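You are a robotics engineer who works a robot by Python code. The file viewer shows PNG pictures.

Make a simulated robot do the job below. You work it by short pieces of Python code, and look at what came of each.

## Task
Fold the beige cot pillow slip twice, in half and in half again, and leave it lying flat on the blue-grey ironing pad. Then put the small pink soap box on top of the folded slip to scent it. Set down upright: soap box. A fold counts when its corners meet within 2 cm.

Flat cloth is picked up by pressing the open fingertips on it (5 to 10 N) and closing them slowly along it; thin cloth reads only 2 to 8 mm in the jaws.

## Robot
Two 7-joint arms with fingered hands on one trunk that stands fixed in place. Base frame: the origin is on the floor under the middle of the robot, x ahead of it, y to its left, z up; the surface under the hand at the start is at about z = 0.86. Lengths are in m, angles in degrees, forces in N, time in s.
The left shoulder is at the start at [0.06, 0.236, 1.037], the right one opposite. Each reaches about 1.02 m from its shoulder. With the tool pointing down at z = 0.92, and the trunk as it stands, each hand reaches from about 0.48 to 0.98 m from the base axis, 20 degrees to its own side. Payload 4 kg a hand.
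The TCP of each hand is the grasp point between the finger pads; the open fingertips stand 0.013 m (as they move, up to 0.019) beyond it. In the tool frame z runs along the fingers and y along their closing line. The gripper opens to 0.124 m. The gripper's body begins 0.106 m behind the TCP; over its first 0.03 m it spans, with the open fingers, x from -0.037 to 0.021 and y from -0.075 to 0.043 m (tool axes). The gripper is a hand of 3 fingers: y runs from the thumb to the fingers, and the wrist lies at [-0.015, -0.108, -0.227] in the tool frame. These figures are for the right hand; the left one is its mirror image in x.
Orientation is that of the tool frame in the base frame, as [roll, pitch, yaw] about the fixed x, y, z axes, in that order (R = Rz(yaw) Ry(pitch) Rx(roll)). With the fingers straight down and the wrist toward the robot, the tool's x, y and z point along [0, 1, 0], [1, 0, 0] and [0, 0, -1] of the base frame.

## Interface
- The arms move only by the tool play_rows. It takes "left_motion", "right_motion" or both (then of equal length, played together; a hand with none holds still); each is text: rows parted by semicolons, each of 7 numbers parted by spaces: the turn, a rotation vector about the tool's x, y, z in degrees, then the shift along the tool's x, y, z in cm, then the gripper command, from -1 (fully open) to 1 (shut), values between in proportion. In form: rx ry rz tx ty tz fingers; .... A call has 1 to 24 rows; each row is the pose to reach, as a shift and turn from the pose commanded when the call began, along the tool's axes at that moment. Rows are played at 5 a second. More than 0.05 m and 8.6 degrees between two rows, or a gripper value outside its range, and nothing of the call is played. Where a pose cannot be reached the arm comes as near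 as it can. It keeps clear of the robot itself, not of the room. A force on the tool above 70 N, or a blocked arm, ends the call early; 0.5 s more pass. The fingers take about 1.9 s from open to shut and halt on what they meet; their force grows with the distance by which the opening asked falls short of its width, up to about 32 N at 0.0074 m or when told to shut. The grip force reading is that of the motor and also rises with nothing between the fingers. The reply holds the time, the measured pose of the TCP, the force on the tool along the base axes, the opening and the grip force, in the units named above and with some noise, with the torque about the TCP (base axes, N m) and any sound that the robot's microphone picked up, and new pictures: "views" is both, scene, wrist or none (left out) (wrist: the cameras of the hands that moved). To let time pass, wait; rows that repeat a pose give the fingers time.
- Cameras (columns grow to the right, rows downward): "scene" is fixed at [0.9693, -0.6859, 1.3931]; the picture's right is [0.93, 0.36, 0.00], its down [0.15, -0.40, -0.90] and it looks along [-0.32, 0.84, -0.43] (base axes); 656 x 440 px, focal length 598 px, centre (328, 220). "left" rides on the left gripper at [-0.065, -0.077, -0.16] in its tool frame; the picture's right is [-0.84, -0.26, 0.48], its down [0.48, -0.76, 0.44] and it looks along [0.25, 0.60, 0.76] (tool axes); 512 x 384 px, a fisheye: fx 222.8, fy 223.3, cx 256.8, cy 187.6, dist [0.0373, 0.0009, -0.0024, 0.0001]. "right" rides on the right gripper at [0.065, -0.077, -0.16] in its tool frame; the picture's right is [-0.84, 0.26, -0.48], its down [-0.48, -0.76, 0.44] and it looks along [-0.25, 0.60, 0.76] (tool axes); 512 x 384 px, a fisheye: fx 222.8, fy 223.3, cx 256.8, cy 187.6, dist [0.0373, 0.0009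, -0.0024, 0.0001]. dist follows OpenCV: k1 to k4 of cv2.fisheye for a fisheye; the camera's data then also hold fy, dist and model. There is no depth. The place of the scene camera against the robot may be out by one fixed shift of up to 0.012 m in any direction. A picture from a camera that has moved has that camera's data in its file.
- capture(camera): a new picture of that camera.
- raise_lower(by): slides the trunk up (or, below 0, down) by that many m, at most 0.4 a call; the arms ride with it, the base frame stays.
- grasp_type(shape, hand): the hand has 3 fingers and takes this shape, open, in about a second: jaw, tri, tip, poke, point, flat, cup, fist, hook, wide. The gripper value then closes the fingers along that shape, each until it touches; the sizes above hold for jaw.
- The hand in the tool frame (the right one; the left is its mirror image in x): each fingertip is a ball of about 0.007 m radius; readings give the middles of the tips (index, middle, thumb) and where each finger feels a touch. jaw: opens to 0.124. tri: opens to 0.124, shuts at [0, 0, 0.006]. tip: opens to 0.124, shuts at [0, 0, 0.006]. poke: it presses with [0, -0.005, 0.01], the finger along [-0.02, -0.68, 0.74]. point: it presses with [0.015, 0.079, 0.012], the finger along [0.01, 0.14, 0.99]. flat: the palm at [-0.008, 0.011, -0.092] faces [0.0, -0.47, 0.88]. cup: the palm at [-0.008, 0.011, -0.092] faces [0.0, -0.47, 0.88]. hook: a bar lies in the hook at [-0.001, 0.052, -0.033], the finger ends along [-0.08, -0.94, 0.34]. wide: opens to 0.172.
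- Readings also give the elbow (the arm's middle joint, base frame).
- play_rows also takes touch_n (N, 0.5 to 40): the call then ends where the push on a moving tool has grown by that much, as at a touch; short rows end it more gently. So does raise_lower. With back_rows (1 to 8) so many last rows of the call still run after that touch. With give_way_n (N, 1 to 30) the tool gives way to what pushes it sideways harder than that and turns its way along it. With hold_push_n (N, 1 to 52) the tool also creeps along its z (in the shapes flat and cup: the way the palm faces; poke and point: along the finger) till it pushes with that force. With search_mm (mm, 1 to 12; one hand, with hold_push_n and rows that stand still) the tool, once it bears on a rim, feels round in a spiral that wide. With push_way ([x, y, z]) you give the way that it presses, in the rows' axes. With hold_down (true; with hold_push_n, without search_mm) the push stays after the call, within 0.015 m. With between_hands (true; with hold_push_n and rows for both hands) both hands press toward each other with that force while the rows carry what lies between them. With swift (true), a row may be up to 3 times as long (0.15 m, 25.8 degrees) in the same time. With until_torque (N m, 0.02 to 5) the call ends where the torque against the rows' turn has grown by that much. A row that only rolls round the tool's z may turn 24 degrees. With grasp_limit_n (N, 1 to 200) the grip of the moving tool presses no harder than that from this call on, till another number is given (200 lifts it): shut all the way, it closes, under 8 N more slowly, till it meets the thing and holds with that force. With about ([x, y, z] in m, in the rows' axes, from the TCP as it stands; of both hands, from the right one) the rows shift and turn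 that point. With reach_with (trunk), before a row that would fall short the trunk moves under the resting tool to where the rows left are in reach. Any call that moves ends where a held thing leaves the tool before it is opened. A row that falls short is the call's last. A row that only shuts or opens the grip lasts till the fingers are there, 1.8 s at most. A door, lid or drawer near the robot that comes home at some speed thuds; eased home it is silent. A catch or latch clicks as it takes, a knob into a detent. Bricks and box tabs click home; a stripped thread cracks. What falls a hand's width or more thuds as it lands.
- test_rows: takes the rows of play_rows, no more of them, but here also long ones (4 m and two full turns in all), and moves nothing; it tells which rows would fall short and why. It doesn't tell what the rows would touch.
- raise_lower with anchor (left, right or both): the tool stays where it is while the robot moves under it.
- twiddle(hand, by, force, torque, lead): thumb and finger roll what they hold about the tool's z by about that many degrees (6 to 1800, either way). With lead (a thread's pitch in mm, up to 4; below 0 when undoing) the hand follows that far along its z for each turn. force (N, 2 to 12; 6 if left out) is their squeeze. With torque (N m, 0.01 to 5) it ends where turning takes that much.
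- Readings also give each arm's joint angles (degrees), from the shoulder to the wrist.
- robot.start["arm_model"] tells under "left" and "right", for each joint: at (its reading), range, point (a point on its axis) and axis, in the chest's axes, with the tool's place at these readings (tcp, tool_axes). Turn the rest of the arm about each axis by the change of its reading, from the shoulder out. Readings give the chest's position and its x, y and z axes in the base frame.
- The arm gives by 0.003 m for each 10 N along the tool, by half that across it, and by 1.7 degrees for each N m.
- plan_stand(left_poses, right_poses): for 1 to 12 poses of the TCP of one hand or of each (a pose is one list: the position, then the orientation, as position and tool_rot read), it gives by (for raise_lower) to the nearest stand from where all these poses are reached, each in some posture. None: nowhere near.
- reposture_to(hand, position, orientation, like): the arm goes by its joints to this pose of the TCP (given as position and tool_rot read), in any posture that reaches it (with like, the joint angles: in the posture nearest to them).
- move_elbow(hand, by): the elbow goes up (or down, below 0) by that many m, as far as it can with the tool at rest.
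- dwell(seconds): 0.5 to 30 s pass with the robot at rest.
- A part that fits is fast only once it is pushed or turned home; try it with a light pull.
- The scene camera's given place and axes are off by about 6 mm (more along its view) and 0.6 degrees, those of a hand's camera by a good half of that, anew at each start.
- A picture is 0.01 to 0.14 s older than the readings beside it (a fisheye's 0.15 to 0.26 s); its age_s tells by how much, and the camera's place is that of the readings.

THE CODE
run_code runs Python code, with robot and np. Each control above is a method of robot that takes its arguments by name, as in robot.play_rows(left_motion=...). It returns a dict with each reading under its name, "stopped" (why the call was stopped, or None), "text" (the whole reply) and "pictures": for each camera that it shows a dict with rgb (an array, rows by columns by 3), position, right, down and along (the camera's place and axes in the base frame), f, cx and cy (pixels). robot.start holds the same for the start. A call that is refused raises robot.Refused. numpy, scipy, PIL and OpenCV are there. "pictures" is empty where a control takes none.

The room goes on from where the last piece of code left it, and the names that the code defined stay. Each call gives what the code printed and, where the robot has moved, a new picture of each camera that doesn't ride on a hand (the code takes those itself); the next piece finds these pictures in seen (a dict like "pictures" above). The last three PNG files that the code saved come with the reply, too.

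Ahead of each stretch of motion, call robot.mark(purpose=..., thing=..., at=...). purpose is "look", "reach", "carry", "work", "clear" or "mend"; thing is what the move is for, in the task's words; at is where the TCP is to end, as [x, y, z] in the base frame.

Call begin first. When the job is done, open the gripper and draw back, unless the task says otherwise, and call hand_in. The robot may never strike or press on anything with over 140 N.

Request:
begin()

```text
The code runs in /workdir/runs/start0.
time_s: 0.0
left_position: [0.4944, 0.3311, 1.1245]
left_tool_rot: [-179.8, 0.0, 89.9]
left_contact_force: [0.9, -0.9, 0.0]
left_torque: [0.02, 0.01, -0.01]
left_width: 0.1236
left_grasp_force: 0.0
left_shape: jaw
left_fingertips: [[-0.0072, 0.069, 0.0055], [0.0097, 0.0692, 0.005], [0.0002, -0.0691, 0.002]]
left_joint angles: [7.5, -11.7, 7.0, 117.3, -23.7, 38.1, 7.1]
left_elbow: [0.0205, 0.3632, 1.4134]
right_position: [0.5786, -0.1223, 1.1658]
right_tool_rot: [-179.9, 0.0, 90.1]
right_contact_force: [-0.3, 0.3, 0.4]
right_torque: [0.0, 0.0, 0.0]
right_width: 0.1234
right_grasp_force: 0.0
right_shape: jaw
right_fingertips: [[0.0082, 0.0689, 0.0042], [-0.0088, 0.069, 0.0051], [-0.0003, -0.0694, 0.0022]]
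right_joint angles: [-44.3, 9.0, -18.9, 100.7, -38.2, 49.0, 39.6]
right_elbow: [0.1384, -0.3123, 1.4205]
trunk travel left (down, up): [-0.4, 0.19]
chest position: [0.002, 0.0007, 1.0373]
chest axes: [[1.0, 0.0, -0.0011], [0.0, 1.0, -0.0004], [0.0011, 0.0004, 1.0]]
at 0 s; pictures: scene
```

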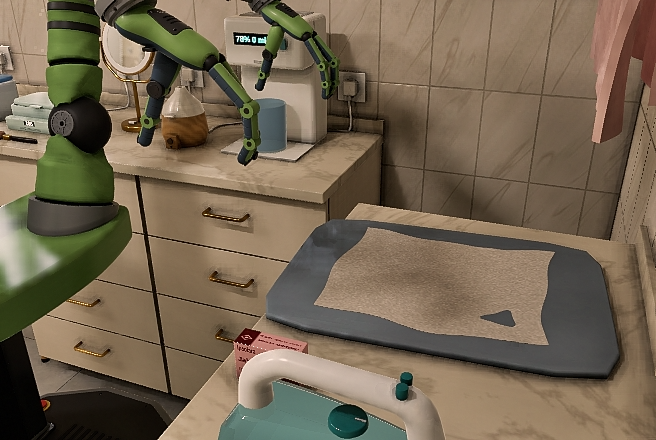

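```python
from PIL import Image
import cv2, json
print(robot.start.keys())
print(robot.start['arm_model'])
P={}
for c in ['scene','left','right']:
    r=robot.capture(camera=c)
    p=r['pictures'][c]
    P[c]=p
    print(c,{k:v for k,v in p.items() if k!='rgb'})
    im=Image.fromarray(p['rgb'])
    im.resize((im.width*2,im.height*2),Image.LANCZOS).save(f'{c}0.png')
```

```text
dict_keys(['stopped', 'text', 'time_s', 'left_position', 'left_tool_rot', 'left_contact_force', 'left_torque', 'left_width', 'left_grasp_force', 'left_shape', 'left_fingertips', 'left_joint angles', 'left_elbow', 'right_position', 'right_tool_rot', 'right_contact_force', 'right_torque', 'right_width', 'right_grasp_force', 'right_shape', 'right_fingertips', 'right_joint angles', 'right_elbow', 'trunk travel left (down, up)', 'chest position', 'chest axes', 'pictures', 'arm_model'])
{'left': {'at': [7.55, -11.68, 7.05, 117.25, -23.72, 38.13, 7.08], 'range': [[-129.0, 129.0], [-84.0, 118.0], [-147.0, 147.0], [2.0, 147.0], [-164.0, 164.0], [-115.0, 115.0], [-172.0, 172.0]], 'point': [[0.059, 0.1763, -0.1612], [0.0588, 0.2352, 0.0004], [0.0348, 0.2722, 0.1112], [0.0171, 0.3616, 0.3771], [0.1421, 0.3647, 0.3822], [0.3854, 0.3455, 0.317], [0.4276, 0.3455, 0.2611]], 'axis': [[-0.001, 0.3426, 0.9395], [-0.1309, 0.9314, -0.3397], [0.2017, -0.3105, -0.9289], [-0.0109, 0.9477, -0.3191], [-0.9631, 0.076, 0.2584], [0.0983, 0.9923, 0.0747], [-0.6027, -0.0003, 0.798]], 'slides': [False, False, False, False, False, False, False], 'tcp': [0.4932, 0.3305, 0.0904], 'tool_axes': [[0.0, 1.0, 0.0004], [1.0, 0.0, 0.0011], [0.0011, 0.0004, -1.0]]}, 'right': {'at': [-44.31, 9.03, -18.86, 100.66, -38.24, 49.01, 39.62], 'range': [[-129.0, 129.0], [-84.0, 118.0], [-147.0, 147.0], [2.0, 147.0], [-164.0, 164.0], [-115.0, 115.0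], [-172.0, 172.0]], 'point': [[0.059, -0.1769, -0.1614], [0.0588, -0.236, 0.0003], [0.0721, -0.2641, 0.1154], [0.1382, -0.3122, 0.3843], [0.251, -0.2607, 0.4011], [0.4679, -0.1388, 0.3575], [0.5101, -0.1386, 0.3017]], 'axis': [[0.001, 0.3433, -0.9393], [-0.6989, 0.6721, 0.2448], [0.1113, -0.236, 0.9654], [-0.4329, 0.8629, 0.2608], [0.8586, 0.4829, -0.1725], [-0.5101, 0.7701, -0.3831], [0.6025, 0.0021, -0.7982]], 'slides': [False, False, False, False, False, False, False], 'tcp': [0.5756, -0.1232, 0.1309], 'tool_axes': [[-0.0014, 1.0, 0.0015], [1.0, 0.0014, 0.0008], [0.0008, 0.0015, -1.0]]}}
scene {'position': array([ 0.9693, -0.6859,  1.3931]), 'right': array([0.9333, 0.3591, 0.    ]), 'down': array([ 0.1533, -0.3985, -0.9043]), 'along': array([-0.3247,  0.844 , -0.427 ]), 'f': 598.3, 'cx': 328.0, 'cy': 220.0, 'age_s': 0.063}
left {'position': array([0.4182, 0.2668, 1.2842]), 'right': array([-0.2574, -0.8378, -0.4813]), 'down': array([-0.7601,  0.4831, -0.4346]), 'along': array([ 0.5966,  0.254 , -0.7612]), 'f': 222.8, 'cx': 256.8, 'cy': 187.6, 'fy': 223.3, 'dist': array([ 0.0373,  0.0009, -0.0024,  0.0001]), 'model': 'fisheye', 'age_s': 0.183}
right {'position': array([ 0.5029, -0.0569,  1.3259]), 'right': array([ 0.2596, -0.837 ,  0.4817]), 'down': array([-0.7594, -0.4851, -0.4335]), 'along': array([ 0.5966, -0.2533, -0.7616]), 'f': 222.8, 'cx': 256.8, 'cy': 187.6, 'fy': 223.3, 'dist': array([ 0.0373,  0.0009, -0.0024,  0.0001]), 'model': 'fisheye', 'age_s': 0.174}
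at 0 s; pictures: scene0.png, left0.png, right0.png
```

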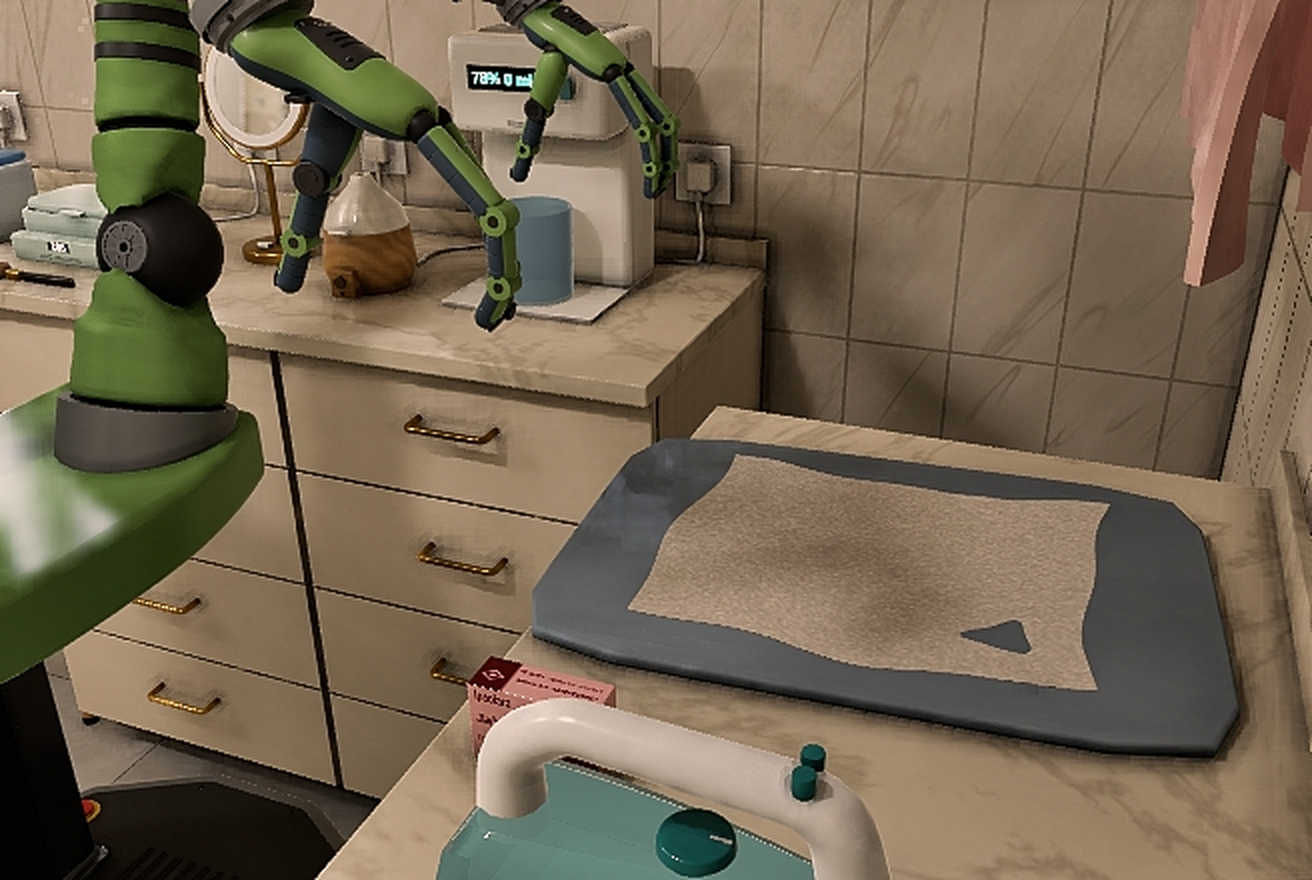

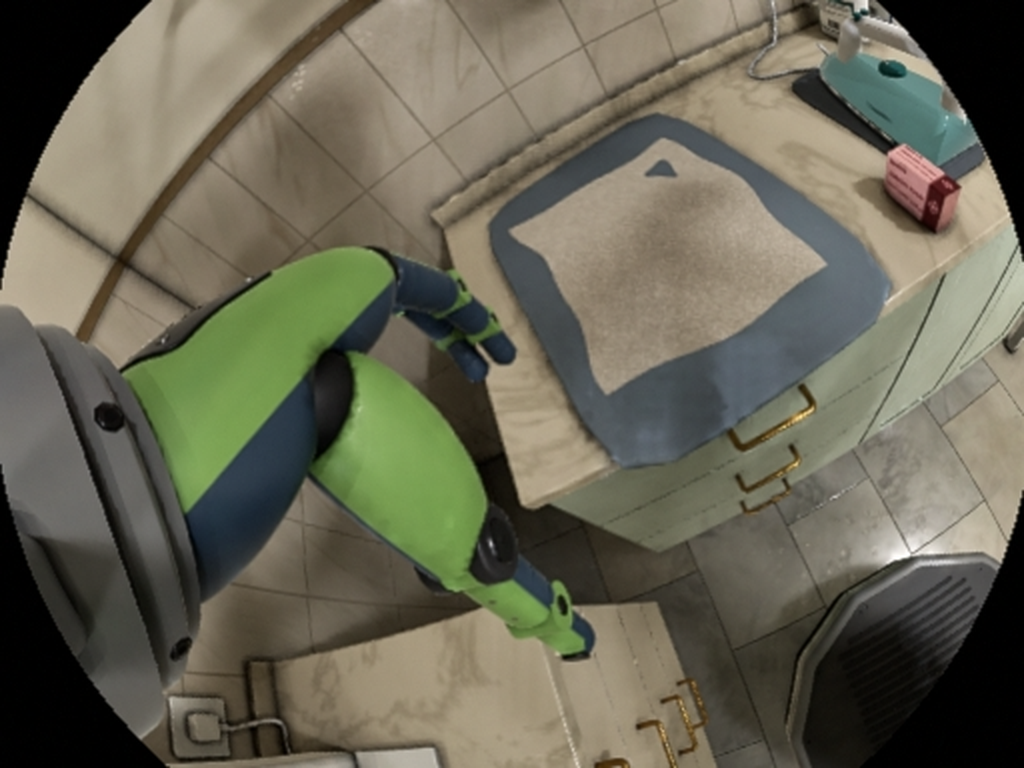

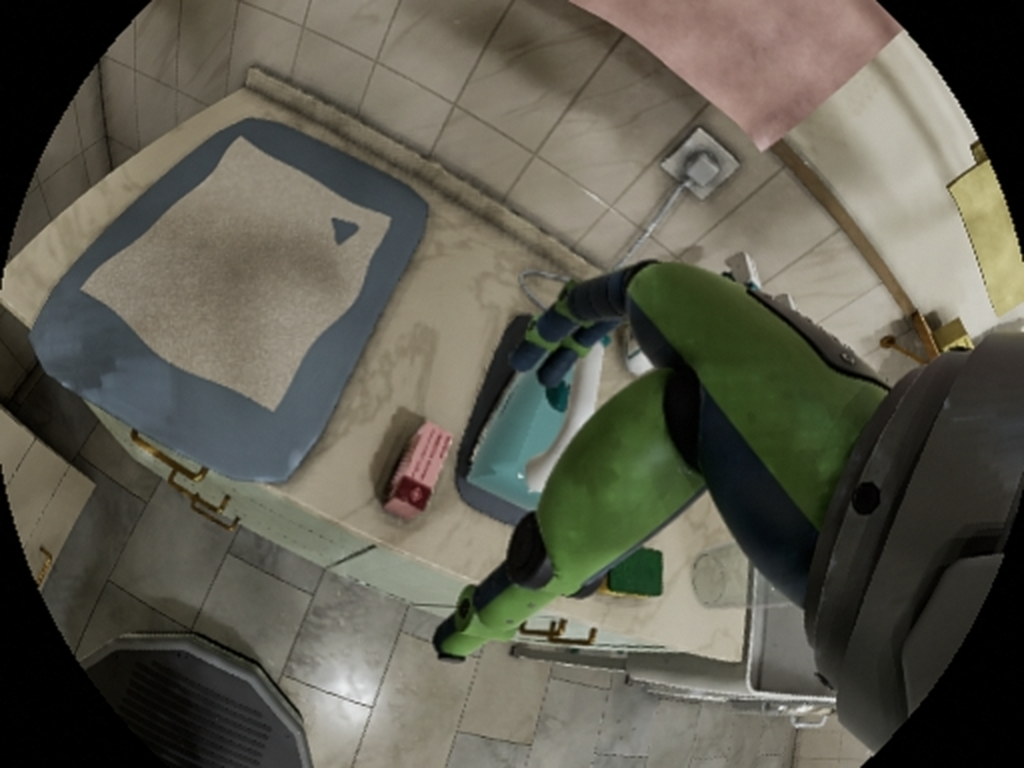

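```python
from scipy.spatial.transform import Rotation as Rot
def ray(p,u,v):
    if p.get('model')=='fisheye':
        K=np.array([[p['f'],0,p['cx']],[0,p['fy'],p['cy']],[0,0,1.]])
        x=(u-p['cx'])/p['f']; y=(v-p['cy'])/p['fy']
        td=np.hypot(x,y); th=td
        k=p['dist']
        for _ in range(20):
            th=td/(1+k[0]*th**2+k[1]*th**4+k[2]*th**6+k[3]*th**8)
        s=np.sin(th)/max(td,1e-9)
        d=np.array([x*s,y*s,np.cos(th)])
    else:
        d=np.array([(u-p['cx'])/p['f'],(v-p['cy'])/p['f'],1.])
    w=d[0]*p['right']+d[1]*p['down']+d[2]*p['along']
    return np.array(p['position']),w/np.linalg.norm(w)
def proj(p,X):
    X=np.atleast_2d(X)-p['position']
    x=X@p['right'];y=X@p['down'];z=X@p['along']
    if p.get('model')=='fisheye':
        r=np.hypot(x,y);th=np.arctan2(r,z);k=p['dist']
        td=th*(1+k[0]*th**2+k[1]*th**4+k[2]*th**6+k[3]*th**8)
        return np.stack([p['cx']+p['f']*td*x/np.maximum(r,1e-9),p['cy']+p['fy']*td*y/np.maximum(r,1e-9)],1)
    return np.stack([p['cx']+p['f']*x/z,p['cy']+p['f']*y/z],1)
def onz(p,u,v,z):
    o,d=ray(p,u,v); return o+d*(z-o[2])/d[2]
def tri(rs):
    A=np.zeros((3,3));b=np.zeros(3)
    for o,d in rs:
        M=np.eye(3)-np.outer(d,d);A+=M;b+=M@o
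    X=np.linalg.solve(A,b)
    return X,[np.linalg.norm(np.cross(X-o,d)) for o,d in rs]
def h(u,v): return ((u+.5)/2-.5,(v+.5)/2-.5)
C={'nearL':dict(scene=(735,455),left=(607,394),right=(82,288)),
'nearR':dict(scene=(628,608),left=(827,265),right=(274,410)),
'farR':dict(scene=(1097,690),left=(663,137),right=(391,217)),
'farL':dict(scene=(1109,504),left=(509,232),right=(241,137))}
for n,c in C.items():
    X,e=tri([ray(P[k],*h(*uv)) for k,uv in c.items()])
    print(n,X.round(4),np.round(e,4))
    for k,uv in c.items(): print('   ',k,onz(P[k],*h(*uv),0.872).round(4))
def ortho(p,z,x0=0.4,x1=1.1,y0=-0.4,y1=0.45,s=1200,name=None):
    # top view: up = +x, left = +y
    H=int((x1-x0)*s);W=int((y1-y0)*s)
    xs=x1-(np.arange(H)+.5)/s; ys=y1-(np.arange(W)+.5)/s
    X=np.stack([np.repeat(xs,W),np.tile(ys,H),np.full(H*W,z)],1)
    uv=proj(p,X).astype(np.float32)
    im=cv2.remap(p['rgb'],uv[:,0].reshape(H,W),uv[:,1].reshape(H,W),cv2.INTER_CUBIC)
    im=np.ascontiguousarray(im)
    for x in np.arange(np.ceil(x0*20)/20,x1,0.05):
        r=int((x1-x)*s); cv2.line(im,(0,r),(12,r),(255,255,0),1); cv2.putText(im,f'{x:.2f}',(14,r+4),0,0.4,(255,255,0),1)
        for y in np.arange(np.ceil(y0*20)/20,y1,0.05):
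            c=int((y1-y)*s); cv2.drawMarker(im,(c,r),(255,255,0),cv2.MARKER_CROSS,5,1)
    for y in np.arange(np.ceil(y0*20)/20,y1,0.05):
        c=int((y1-y)*s); cv2.putText(im,f'{y:.2f}',(c-15,12),0,0.4,(255,255,0),1)
    if name: Image.fromarray(im).save(name)
    return im
for k in P: ortho(P[k],0.872,name=f'o_{k}.png')
```

```text
nearL [0.6598 0.3118 0.8769] [0.0103 0.0047 0.0072]
    scene [0.658  0.3406 0.872 ]
    left [0.6571 0.3122 0.872 ]
    right [0.6585 0.3066 0.872 ]
nearR [0.662  0.0313 0.8766] [0.0086 0.0051 0.005 ]
    scene [0.6629 0.048  0.872 ]
    left [0.6588 0.0296 0.872 ]
    right [0.6618 0.0272 0.872 ]
farR [1.0048 0.053  0.8738] [0.0107 0.0054 0.0056]
    scene [1.0123 0.0702 0.872 ]
    left [1.0003 0.0502 0.872 ]
    right [0.9987 0.0513 0.872 ]
farL [1.0023 0.3386 0.8717] [0.0138 0.0055 0.0085]
    scene [1.0092 0.3658 0.872 ]
    left [0.9928 0.3366 0.872 ]
    right [0.9916 0.3284 0.872 ]
at 0 s; pictures: o_scene.png, o_left.png, o_right.png
```

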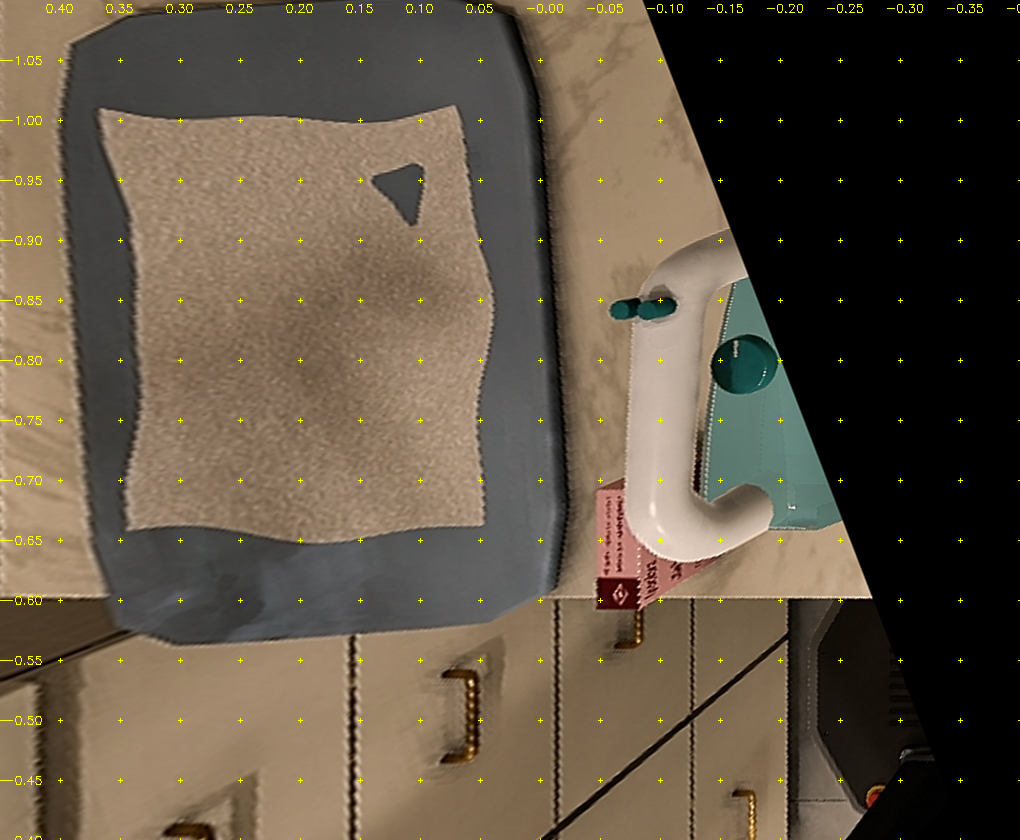

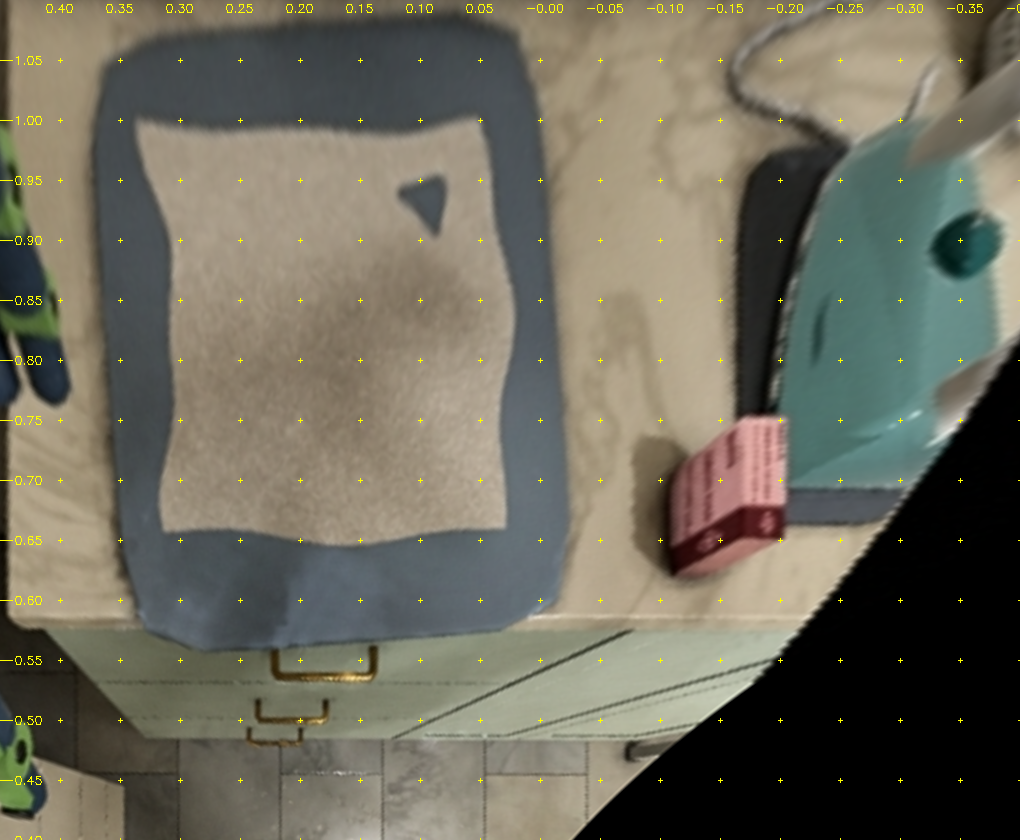

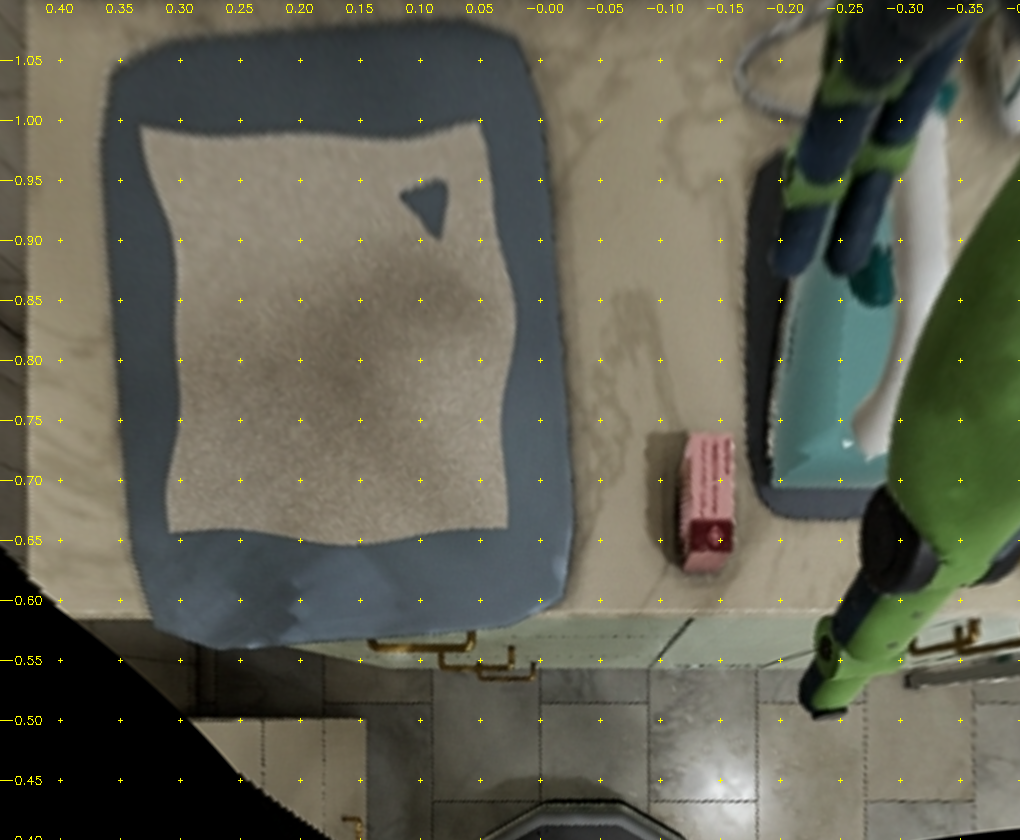

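```python
def Rm(rpy): return Rot.from_euler('xyz',rpy,degrees=True).as_matrix()
def rpy(R): return Rot.from_matrix(R).as_euler('xyz',degrees=True)
def Rax(a,deg): return Rot.from_rotvec(np.array(a,float)/np.linalg.norm(a)*np.radians(deg)).as_matrix()
last=robot.start
CMD={s:(np.array(last[s+'_position']),Rm(last[s+'_tool_rot'])) for s in ['left','right']}
def rowtxt(side,poses):
    p0,R0=CMD[side]; out=[]
    for p,R,g in poses:
        rv=Rot.from_matrix(R0.T@R).as_rotvec(degrees=True); t=R0.T@(np.array(p)-p0)*100
        out.append(' '.join(f'{v:.3f}' for v in [*rv,*t,np.clip(g,-1,1)]))
    return '; '.join(out)
def RB(side,t,yaw=0):
    y=np.array([0,1.,0]) if side=='right' else np.array([0,-1.,0])
    z=np.array([np.sin(np.radians(t)),0,-np.cos(np.radians(t))])
    return Rax([0,0,1],yaw)@np.stack([np.cross(y,z),y,z],1)
# other things
print('side counter corner',tri([ray(P['scene'],*h(648,388)),ray(P['left'],*h(545,628))]))
for xe,te in [(0.78,0),(0.78,-10),(0.76,-15),(0.76,-20),(0.80,5),(0.84,15)]:
    kw={}
    for s,y in [('left',0.255),('right',0.085)]:
        kw[s+'_motion']=rowtxt(s,[((0.675,y,0.92),RB(s,50),0),((0.675,y,0.885),RB(s,50),0),((0.56,y,1.02),RB(s,35),1),((0.68,y,1.0),RB(s,15),1),((xe,y,0.90),RB(s,te),1)])
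    r=robot.test_rows(**kw)
    print(xe,te,r['text'])
```

```text
side counter corner (array([0.48239843, 0.48099163, 0.85337217]), [np.float64(0.027108287368123415), np.float64(0.02710828736812345)])
0.78 0 every row is in reach
left fingertips at the last pose, as now bent (base frame): [[0.773, 0.186, 0.898], [0.79, 0.186, 0.898], [0.781, 0.324, 0.901]]
right fingertips at the last pose, as now bent (base frame): [[0.771, 0.154, 0.897], [0.788, 0.154, 0.897], [0.779, 0.016, 0.9]]
0.78 -10 left hand would fall short: row 5 (row 5: the arm is stretched; short by 0.013 m and 2.0 degrees; no clear posture reaches the last pose from here; it does with the tool turned by [21.0, -21.0, -4.0] degrees about the base axes; with reach_with the robot looks for a place from which the rows are in reach)
right hand would fall short: row 5 (row 5: the arm is stretched; short by 0.029 m and 5.0 degrees; no clear posture reaches the last pose from here; it does with the tool turned by [21.0, -21.0, -4.0] degrees about the base axes; with reach_with the robot looks for a place from which the rows are in reach)
left fingertips at the last pose, as now bent (base frame): [[0.772, 0.186, 0.899], [0.789, 0.186, 0.896], [0.781, 0.324, 0.901]]
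right fingertips at the last pose, as now bent (base frame): [[0.77, 0.154, 0.898], [0.787, 0.154, 0.895], [0.778, 0.016, 0.9]]
0.76 -15 left hand would fall short: row 5 (row 5: the arm is stretched; short by 0.011 m and 3.0 degrees; no clear posture reaches the last pose from here; it does with the tool turned by [21.0, -21.0, -5.0] degrees about the base axes; with reach_with the robot looks for a place from which the rows are in reach)
right hand would fall short: row 5 (row 5: the arm is stretched; short by 0.024 m and 5.0 degrees; no clear posture reaches the last pose from here; it does with the tool turned by [20.0, -21.0, -5.0] degrees about the base axes; with reach_with the robot looks for a place from which the rows are in reach)
left fingertips at the last pose, as now bent (base frame): [[0.752, 0.186, 0.9], [0.769, 0.186, 0.896], [0.76, 0.324, 0.901]]
right fingertips at the last pose, as now bent (base frame): [[0.75, 0.154, 0.899], [0.766, 0.154, 0.895], [0.758, 0.016, 0.9]]
0.76 -20 left hand would fall short: row 5 (row 5: the arm is stretched; short by 0.021 m and 6.0 degrees; no clear posture reaches the last pose from here; it does with the tool turned by [0.0, -30.0, 0.0] degrees about the base axes; with reach_with the robot looks for a place from which the rows are in reach)
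right hand would fall short: row 5 (row 5: the arm is stretched; short by 0.033 m and 10.0 degrees; no clear posture reaches the last pose from here; it does with the tool turned by [20.0, -21.0, -7.0] degrees about the base axes; with reach_with the robot looks for a place from which the rows are in reach)
left fingertips at the last pose, as now bent (base frame): [[0.752, 0.186, 0.901], [0.768, 0.186, 0.895], [0.76, 0.324, 0.901]]
right fingertips at the last pose, as now bent (base frame): [[0.75, 0.154, 0.9], [0.766, 0.154, 0.894], [0.758, 0.016, 0.9]]
0.8 5 every row is in reach
left fingertips at the last pose, as now bent (base frame): [[0.794, 0.186, 0.897], [0.811, 0.186, 0.899], [0.801, 0.324, 0.901]]
right fingertips at the last pose, as now bent (base frame): [[0.791, 0.154, 0.896], [0.808, 0.154, 0.898], [0.799, 0.016, 0.9]]
0.84 15 every row is in reach
left fingertips at the last pose, as now bent (base frame): [[0.835, 0.186, 0.896], [0.851, 0.186, 0.901], [0.841, 0.324, 0.901]]
right fingertips at the last pose, as now bent (base frame): [[0.832, 0.154, 0.895], [0.849, 0.154, 0.899], [0.839, 0.016, 0.9]]
at 0 s; pictures: scene
```

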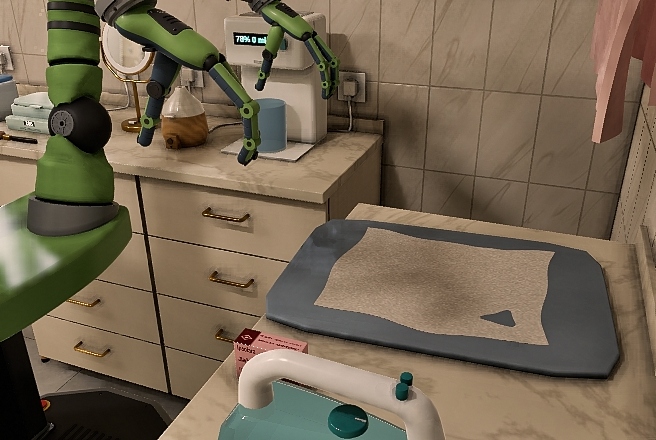

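```python
print('side counter corner', onz(P['scene'],*h(648,388),0.86), onz(P['left'],*h(545,628),0.86))
def show(r):
    print('t',r['time_s'],'stopped',r['stopped'])
    for s in ['left','right']:
        print(s,r[s+'_position'],r[s+'_tool_rot'],'F',r[s+'_contact_force'],'w',r[s+'_width'],'g',r[s+'_grasp_force'])
        print('    tips',r[s+'_fingertips'],'q',r[s+'_joint angles'],'elb',r[s+'_elbow'])
def tips(r,s):
    return np.array(r[s+'_position'])+np.array(r[s+'_fingertips'])@Rm(r[s+'_tool_rot']).T
robot.mark(purpose='reach',thing='beige cot pillow slip, near left corner',at=[0.675,0.275,0.885])
r=robot.grasp_type(shape='tip',hand='left')
robot.mark(purpose='reach',thing='beige cot pillow slip, near right corner',at=[0.675,0.066,0.885])
r=robot.grasp_type(shape='tip',hand='right')
print(r['text'])
```

```text
side counter corner [0.50401197 0.49630577 0.86      ] [0.45830521 0.46181237 0.86      ]
time_s: 1.8
left_position: [0.4948, 0.3312, 1.1246]
left_tool_rot: [-179.8, 0.0, 89.9]
left_contact_force: [-0.7, 0.1, 0.3]
left_torque: [-0.01, -0.01, 0.0]
left_width: 0.1235
left_grasp_force: 0.0
left_shape: tip
left_fingertips: [[0.0007, 0.0689, 0.0037], [0.0087, -0.0078, -0.0583], [0.0002, -0.0691, 0.002]]
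left_joint angles: [7.5, -11.6, 7.0, 117.2, -23.7, 38.2, 7.0]
left_elbow: [0.0205, 0.3632, 1.4134]
right_position: [0.579, -0.1222, 1.1659]
right_tool_rot: [-179.9, 0.0, 90.1]
right_contact_force: [-0.4, -0.2, -0.2]
right_torque: [0.0, -0.01, -0.01]
right_width: 0.1232
right_grasp_force: 0.1
right_shape: tip
right_fingertips: [[0.0006, 0.0688, 0.0048], [-0.0088, -0.0075, -0.0537], [-0.0003, -0.0694, 0.0022]]
right_joint angles: [-44.3, 9.1, -18.9, 100.5, -38.1, 49.1, 39.5]
right_elbow: [0.1406, -0.3099, 1.4194]
trunk travel left (down, up): [-0.4, 0.19]
chest position: [0.0021, 0.0007, 1.0373]
chest axes: [[1.0, 0.0, -0.0011], [0.0, 1.0, -0.0004], [0.0011, 0.0004, 1.0]]
at 2 s; pictures: scene
```

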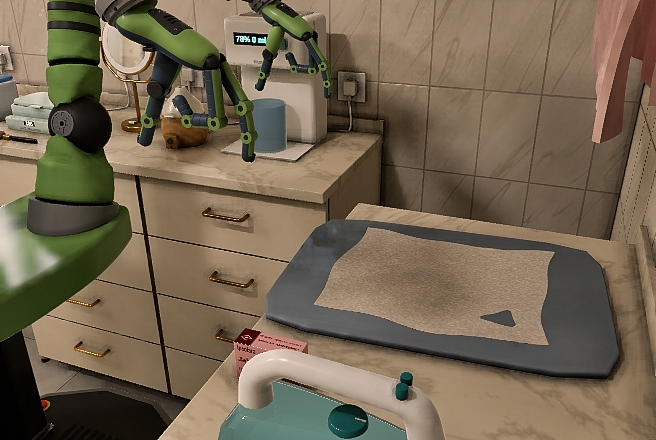

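```python
from scipy.spatial.transform import Slerp
from scipy.interpolate import CubicSpline
GRIP={'left':-1.,'right':-1.}
def gw(w): return 1-2*w/0.124
def ease(u): 
    # trapezoid-like easing
    a=0.25; v=1/(1-a)
    return np.where(u<a,v*u*u/(2*a),np.where(u>1-a,1-v*(1-u)**2/(2*a),v*(u-a/2)))
def line(side,p1,R1,g1,n,e=True,start=None):
    p0,R0,g0=(CMD[side][0],CMD[side][1],GRIP[side]) if start is None else start
    u=np.arange(1,n+1)/n
    s=ease(u) if e else u
    sl=Slerp([0,1],Rot.from_matrix([R0,R1]))
    return [(p0+(np.array(p1)-p0)*k,sl(min(k,1)).as_matrix(),g0+(g1-g0)*k) for k in s]
def steps(side,poses):
    p,R=CMD[side];mp=ma=0
    for q,S,g in poses:
        mp=max(mp,np.linalg.norm(q-p));ma=max(ma,np.degrees(Rot.from_matrix(R.T@S).magnitude()));p,R=q,S
    return round(mp,4),round(ma,2)
def play(paths,test=False,**kw):
    global last
    args={s+'_motion':rowtxt(s,ps) for s,ps in paths.items()}
    if test:
        print({s:steps(s,ps) for s,ps in paths.items()})
        r=robot.test_rows(**args); print(r['text']); return r
    r=robot.play_rows(**args,**kw); last=r
    for s,ps in paths.items():
        if r['stopped'] is None and 'hold_push_n' not in kw:
            CMD[s]=(np.array(ps[-1][0]),ps[-1][1])
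        else:
            CMD[s]=(np.array(r[s+'_position']),Rm(r[s+'_tool_rot']))
        GRIP[s]=ps[-1][2]
    return r
def snap(tag,cams=('scene','left','right'),sc=2,save=True):
    out={}
    for c in cams:
        p=robot.capture(camera=c)['pictures'][c]; out[c]=p
        if save:
            im=Image.fromarray(p['rgb']); im.resize((im.width*sc,im.height*sc),Image.LANCZOS).save(f'{tag}_{c}.png')
    return out
S1=snap('s1',('scene',),save=False); r1=r
T=40
paths={'left':line('left',(0.667,0.2735,0.925),RB('left',T),gw(0.041),16),
       'right':line('right',(0.667,0.0665,0.925),RB('right',T),gw(0.041),16)}
t=play(paths,test=True)
if t['text'].startswith('every row'):
    robot.mark(purpose='reach',thing='beige cot pillow slip, both near corners',at=[0.667,0.0665,0.888])
    r=play(paths); show(r); r2=r
    S2=snap('s2')
```

```text
{'left': (np.float64(0.0225), np.float64(8.06)), 'right': (np.float64(0.0265), np.float64(8.06))}
every row is in reach
left fingertips at the last pose, as now bent (base frame): [[0.671, 0.205, 0.924], [0.637, 0.282, 0.978], [0.669, 0.343, 0.926]]
right fingertips at the last pose, as now bent (base frame): [[0.669, 0.135, 0.923], [0.637, 0.059, 0.975], [0.667, -0.003, 0.925]]
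t 6.4 stopped None
left [0.6686, 0.2737, 0.9277] [180.0, -40.2, 0.4] F [-1.3, -0.2, 0.7] w 0.0424 g 0.0
    tips [[0.0005, 0.0276, 0.0048], [0.0091, -0.0072, -0.0577], [-0.0016, -0.0317, 0.0072]] q [11.9, 22.9, -1.6, 111.6, 61.7, 32.5, -173.1] elb [0.2488, 0.3917, 1.3534]
right [0.6656, 0.0662, 0.9268] [-179.7, 40.1, -179.8] F [0.0, 0.0, 0.8] w 0.0419 g 0.0
    tips [[0.0001, 0.028, 0.0057], [-0.0086, -0.0066, -0.0587], [0.0011, -0.0303, 0.0071]] q [-44.8, 40.9, -26.9, 108.8, -70.7, -21.2, -3.3] elb [0.2758, -0.1516, 1.3622]
at 6 s; pictures: scene, s2_scene.png, s2_left.png, s2_right.png
```

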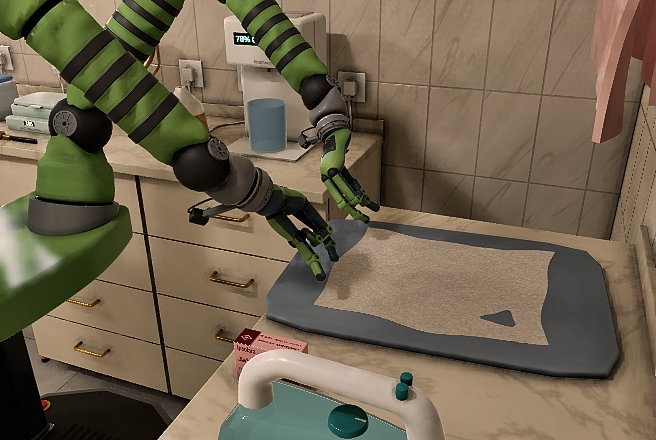

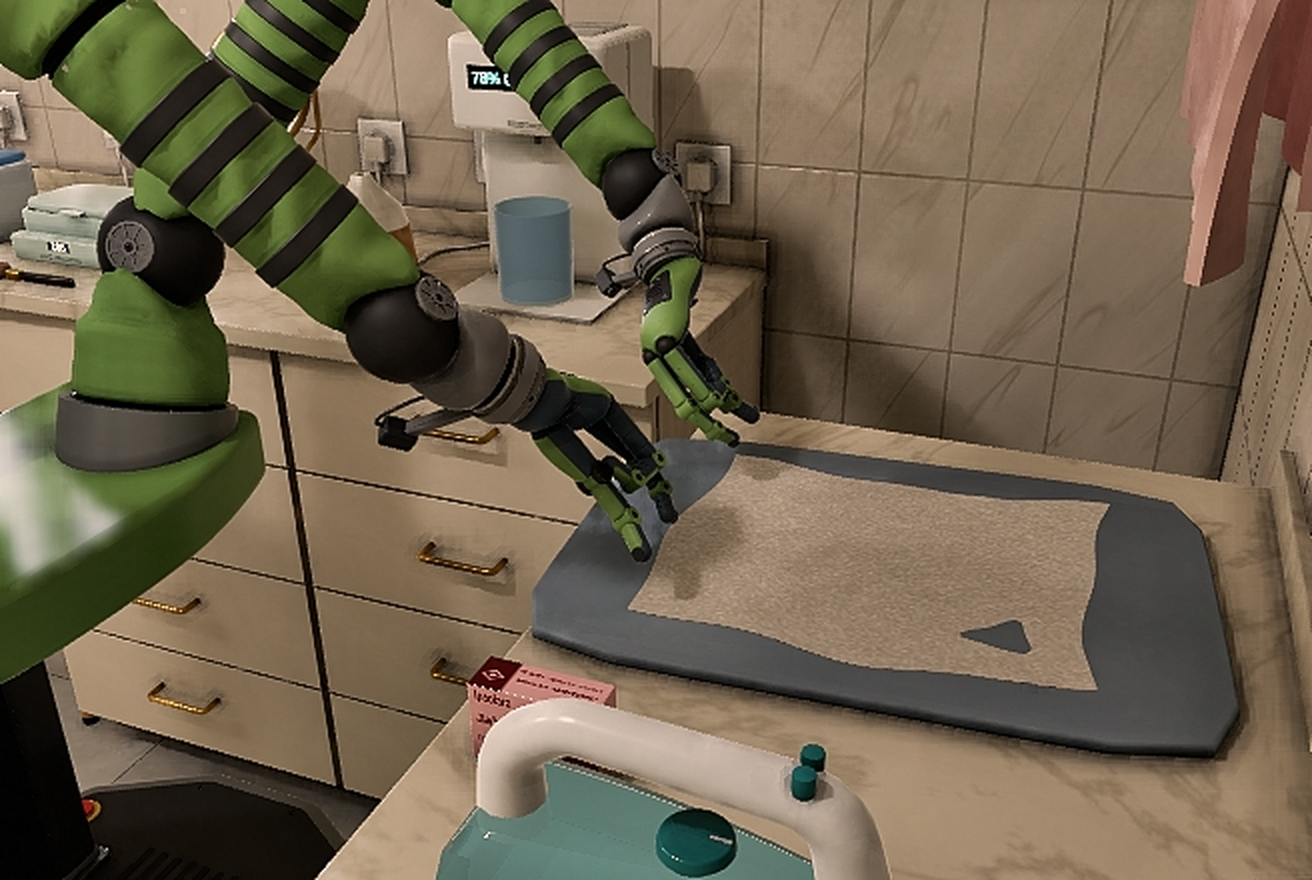

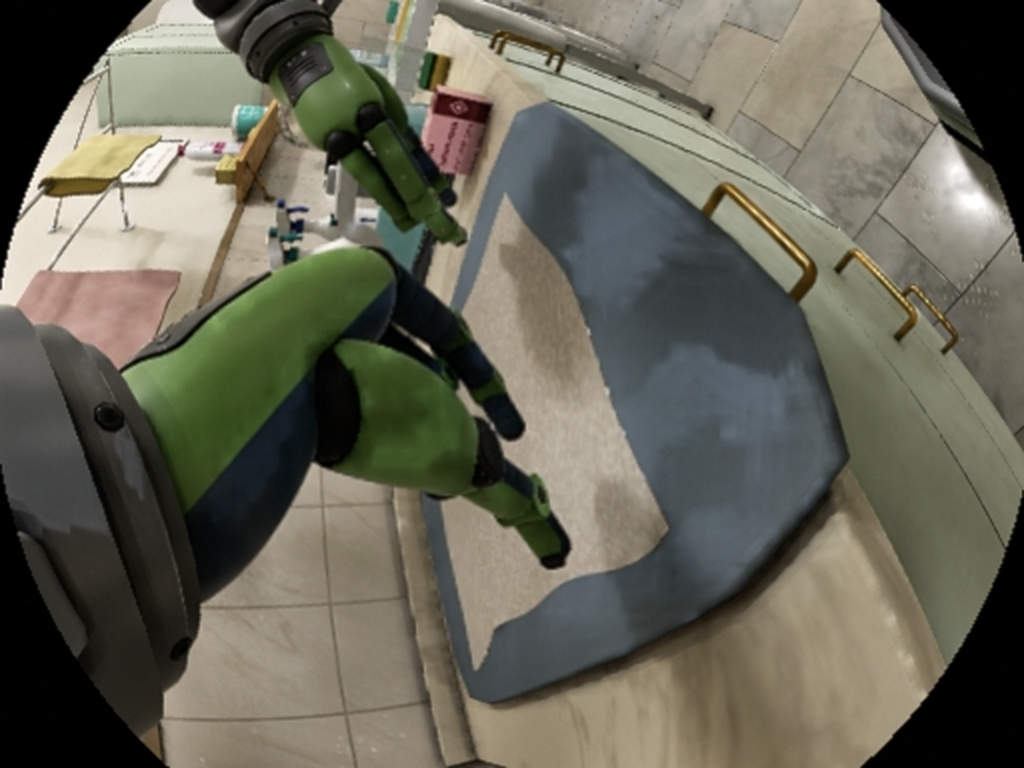

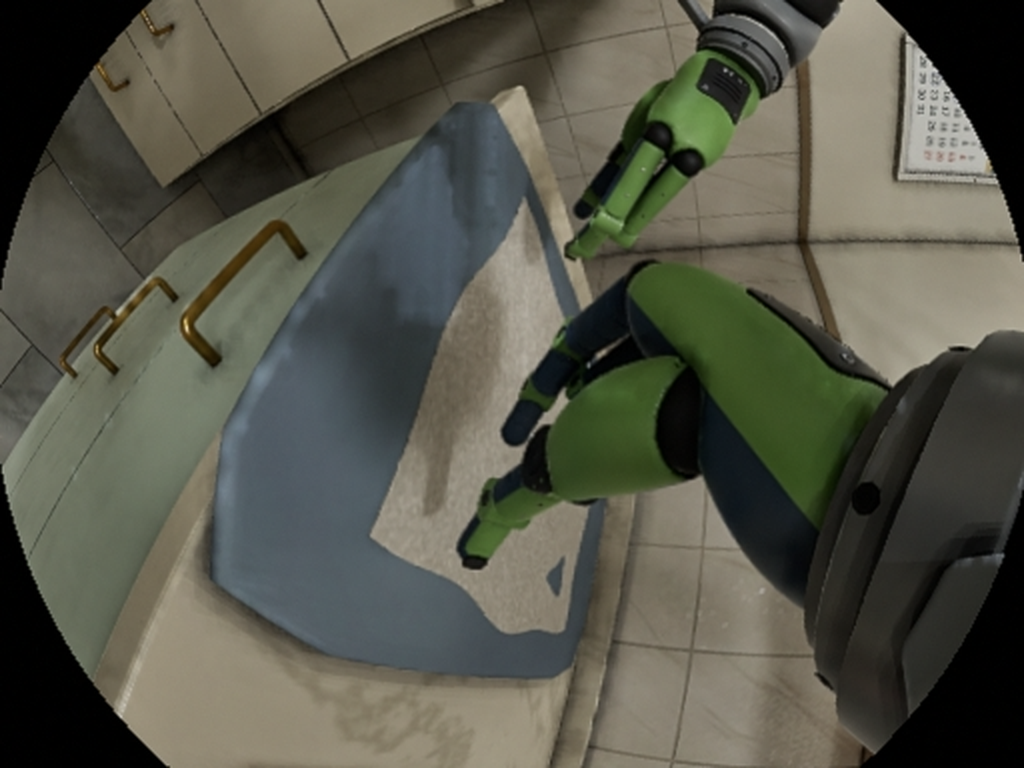

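```python
def crop(p,u,v,rad=40,sc=8,pts=None,name=None):
    im=p['rgb']; u0=int(u-rad);v0=int(v-rad)
    M=np.array([[1/sc,0,u0-0.5+0.5/sc],[0,1/sc,v0-0.5+0.5/sc]])
    o=cv2.warpAffine(im,M,(2*rad*sc,2*rad*sc),flags=cv2.INTER_CUBIC|cv2.WARP_INVERSE_MAP)
    o=np.ascontiguousarray(o)
    for k in range(0,2*rad):
        if (u0+k)%10==0: 
            c=int((k+.5)*sc);cv2.line(o,(c,0),(c,8),(255,255,0));cv2.putText(o,str(u0+k),(c-12,20),0,0.4,(255,255,0))
        if (v0+k)%10==0: 
            c=int((k+.5)*sc);cv2.line(o,(0,c),(8,c),(255,255,0));cv2.putText(o,str(v0+k),(10,c+4),0,0.4,(255,255,0))
    if pts is not None:
        for a,b in proj(p,pts): cv2.drawMarker(o,(int((a-u0+.5)*sc),int((b-v0+.5)*sc)),(255,0,0),cv2.MARKER_CROSS,10,1)
    if name: Image.fromarray(o).save(name)
    return o
obs={'nearL':[(P['left'],h(607,394)),(P['right'],h(82,288)),(S2['left'],h(669,529)),(S2['right'],h(526,196))],
     'nearR':[(P['left'],h(827,265)),(P['right'],h(274,410)),(S2['left'],h(505,192)),(S2['right'],h(370,537))],
     'farL':[(P['left'],h(509,232)),(P['right'],h(241,137)),(S2['left'],h(477,671))],
     'farR':[(P['left'],h(663,137)),(P['right'],h(391,217)),(S2['right'],h(566,631))]}
for n,o in obs.items():
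    X,e=tri([ray(p,*uv) for p,uv in o]);print(n,X.round(4),np.round(e,4))
TP=np.vstack([tips(r2,'left'),tips(r2,'right')]);print(TP.round(4))
a=crop(S2['left'],285,245,60,5,TP);b=crop(S2['right'],225,245,60,5,TP)
Image.fromarray(np.hstack([a,b])).save('a.png')
crop(S2['scene'],345,250,65,7,TP,'b.png');
```

```text
nearL [0.6591 0.3114 0.8705] [0.0014 0.0029 0.0006 0.0025]
nearR [0.66  0.028 0.873] [0.0023 0.0016 0.0013 0.0014]
farL [0.9992 0.336  0.8675] [0.0014 0.0029 0.0022]
farR [0.9964 0.0513 0.8746] [0.0003 0.0007 0.0004]
[[0.6723 0.2461 0.9244]
 [0.6383 0.2807 0.9776]
 [0.6718 0.3054 0.9212]
 [0.6692 0.0942 0.9223]
 [0.6344 0.0598 0.9773]
 [0.6693 0.0359 0.9208]]
at 6 s; pictures: a.png, b.png
```

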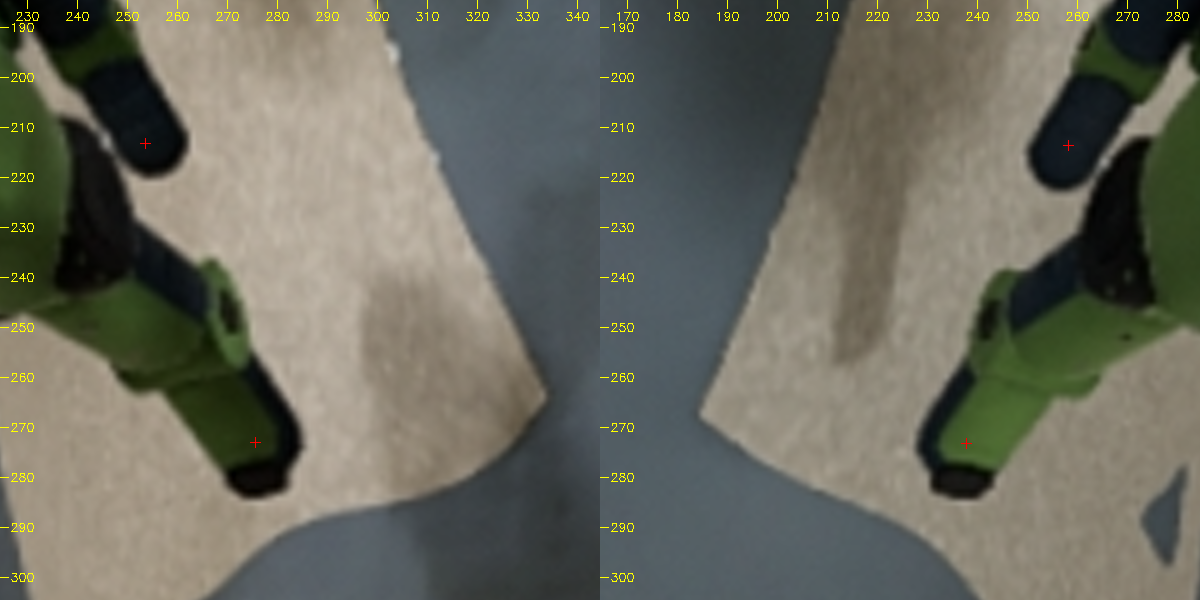

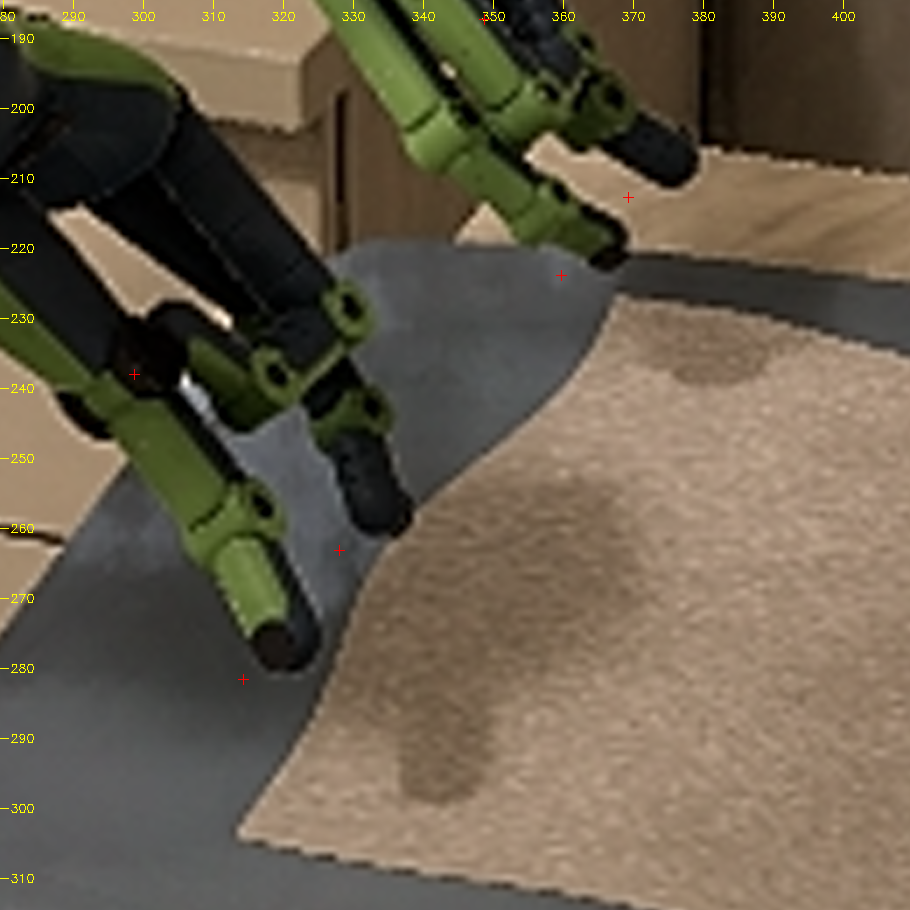

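```python
TP1=np.vstack([tips(r1,'left'),tips(r1,'right')]);print(TP1.round(4),proj(S1['scene'],TP1).round(1))
ims=[crop(S1['scene'],u,v,20,10,TP1) for u,v in [(146,138),(248,152),(260,84),(328,90)]]
Image.fromarray(np.vstack([np.hstack(ims[:2]),np.hstack(ims[2:])])).save('a.png')
ims=[crop(P['scene'],u,v,20,10) for u,v in [(367,227),(314,304),(548,345),(554,252)]]
Image.fromarray(np.vstack([np.hstack(ims[:2]),np.hstack(ims[2:])])).save('b.png')
```

```text
[[ 0.5637  0.3318  1.1207]
 [ 0.4872  0.3399  1.1829]
 [ 0.4257  0.3315  1.1228]
 [ 0.6478 -0.1215  1.161 ]
 [ 0.5716 -0.131   1.2196]
 [ 0.5096 -0.1226  1.1638]] [[320.9 100.4]
 [284.1  62.6]
 [254.2  92.9]
 [242.3 163.4]
 [174.8 108.4]
 [140.2 147.5]]
at 6 s; pictures: a.png, b.png
```

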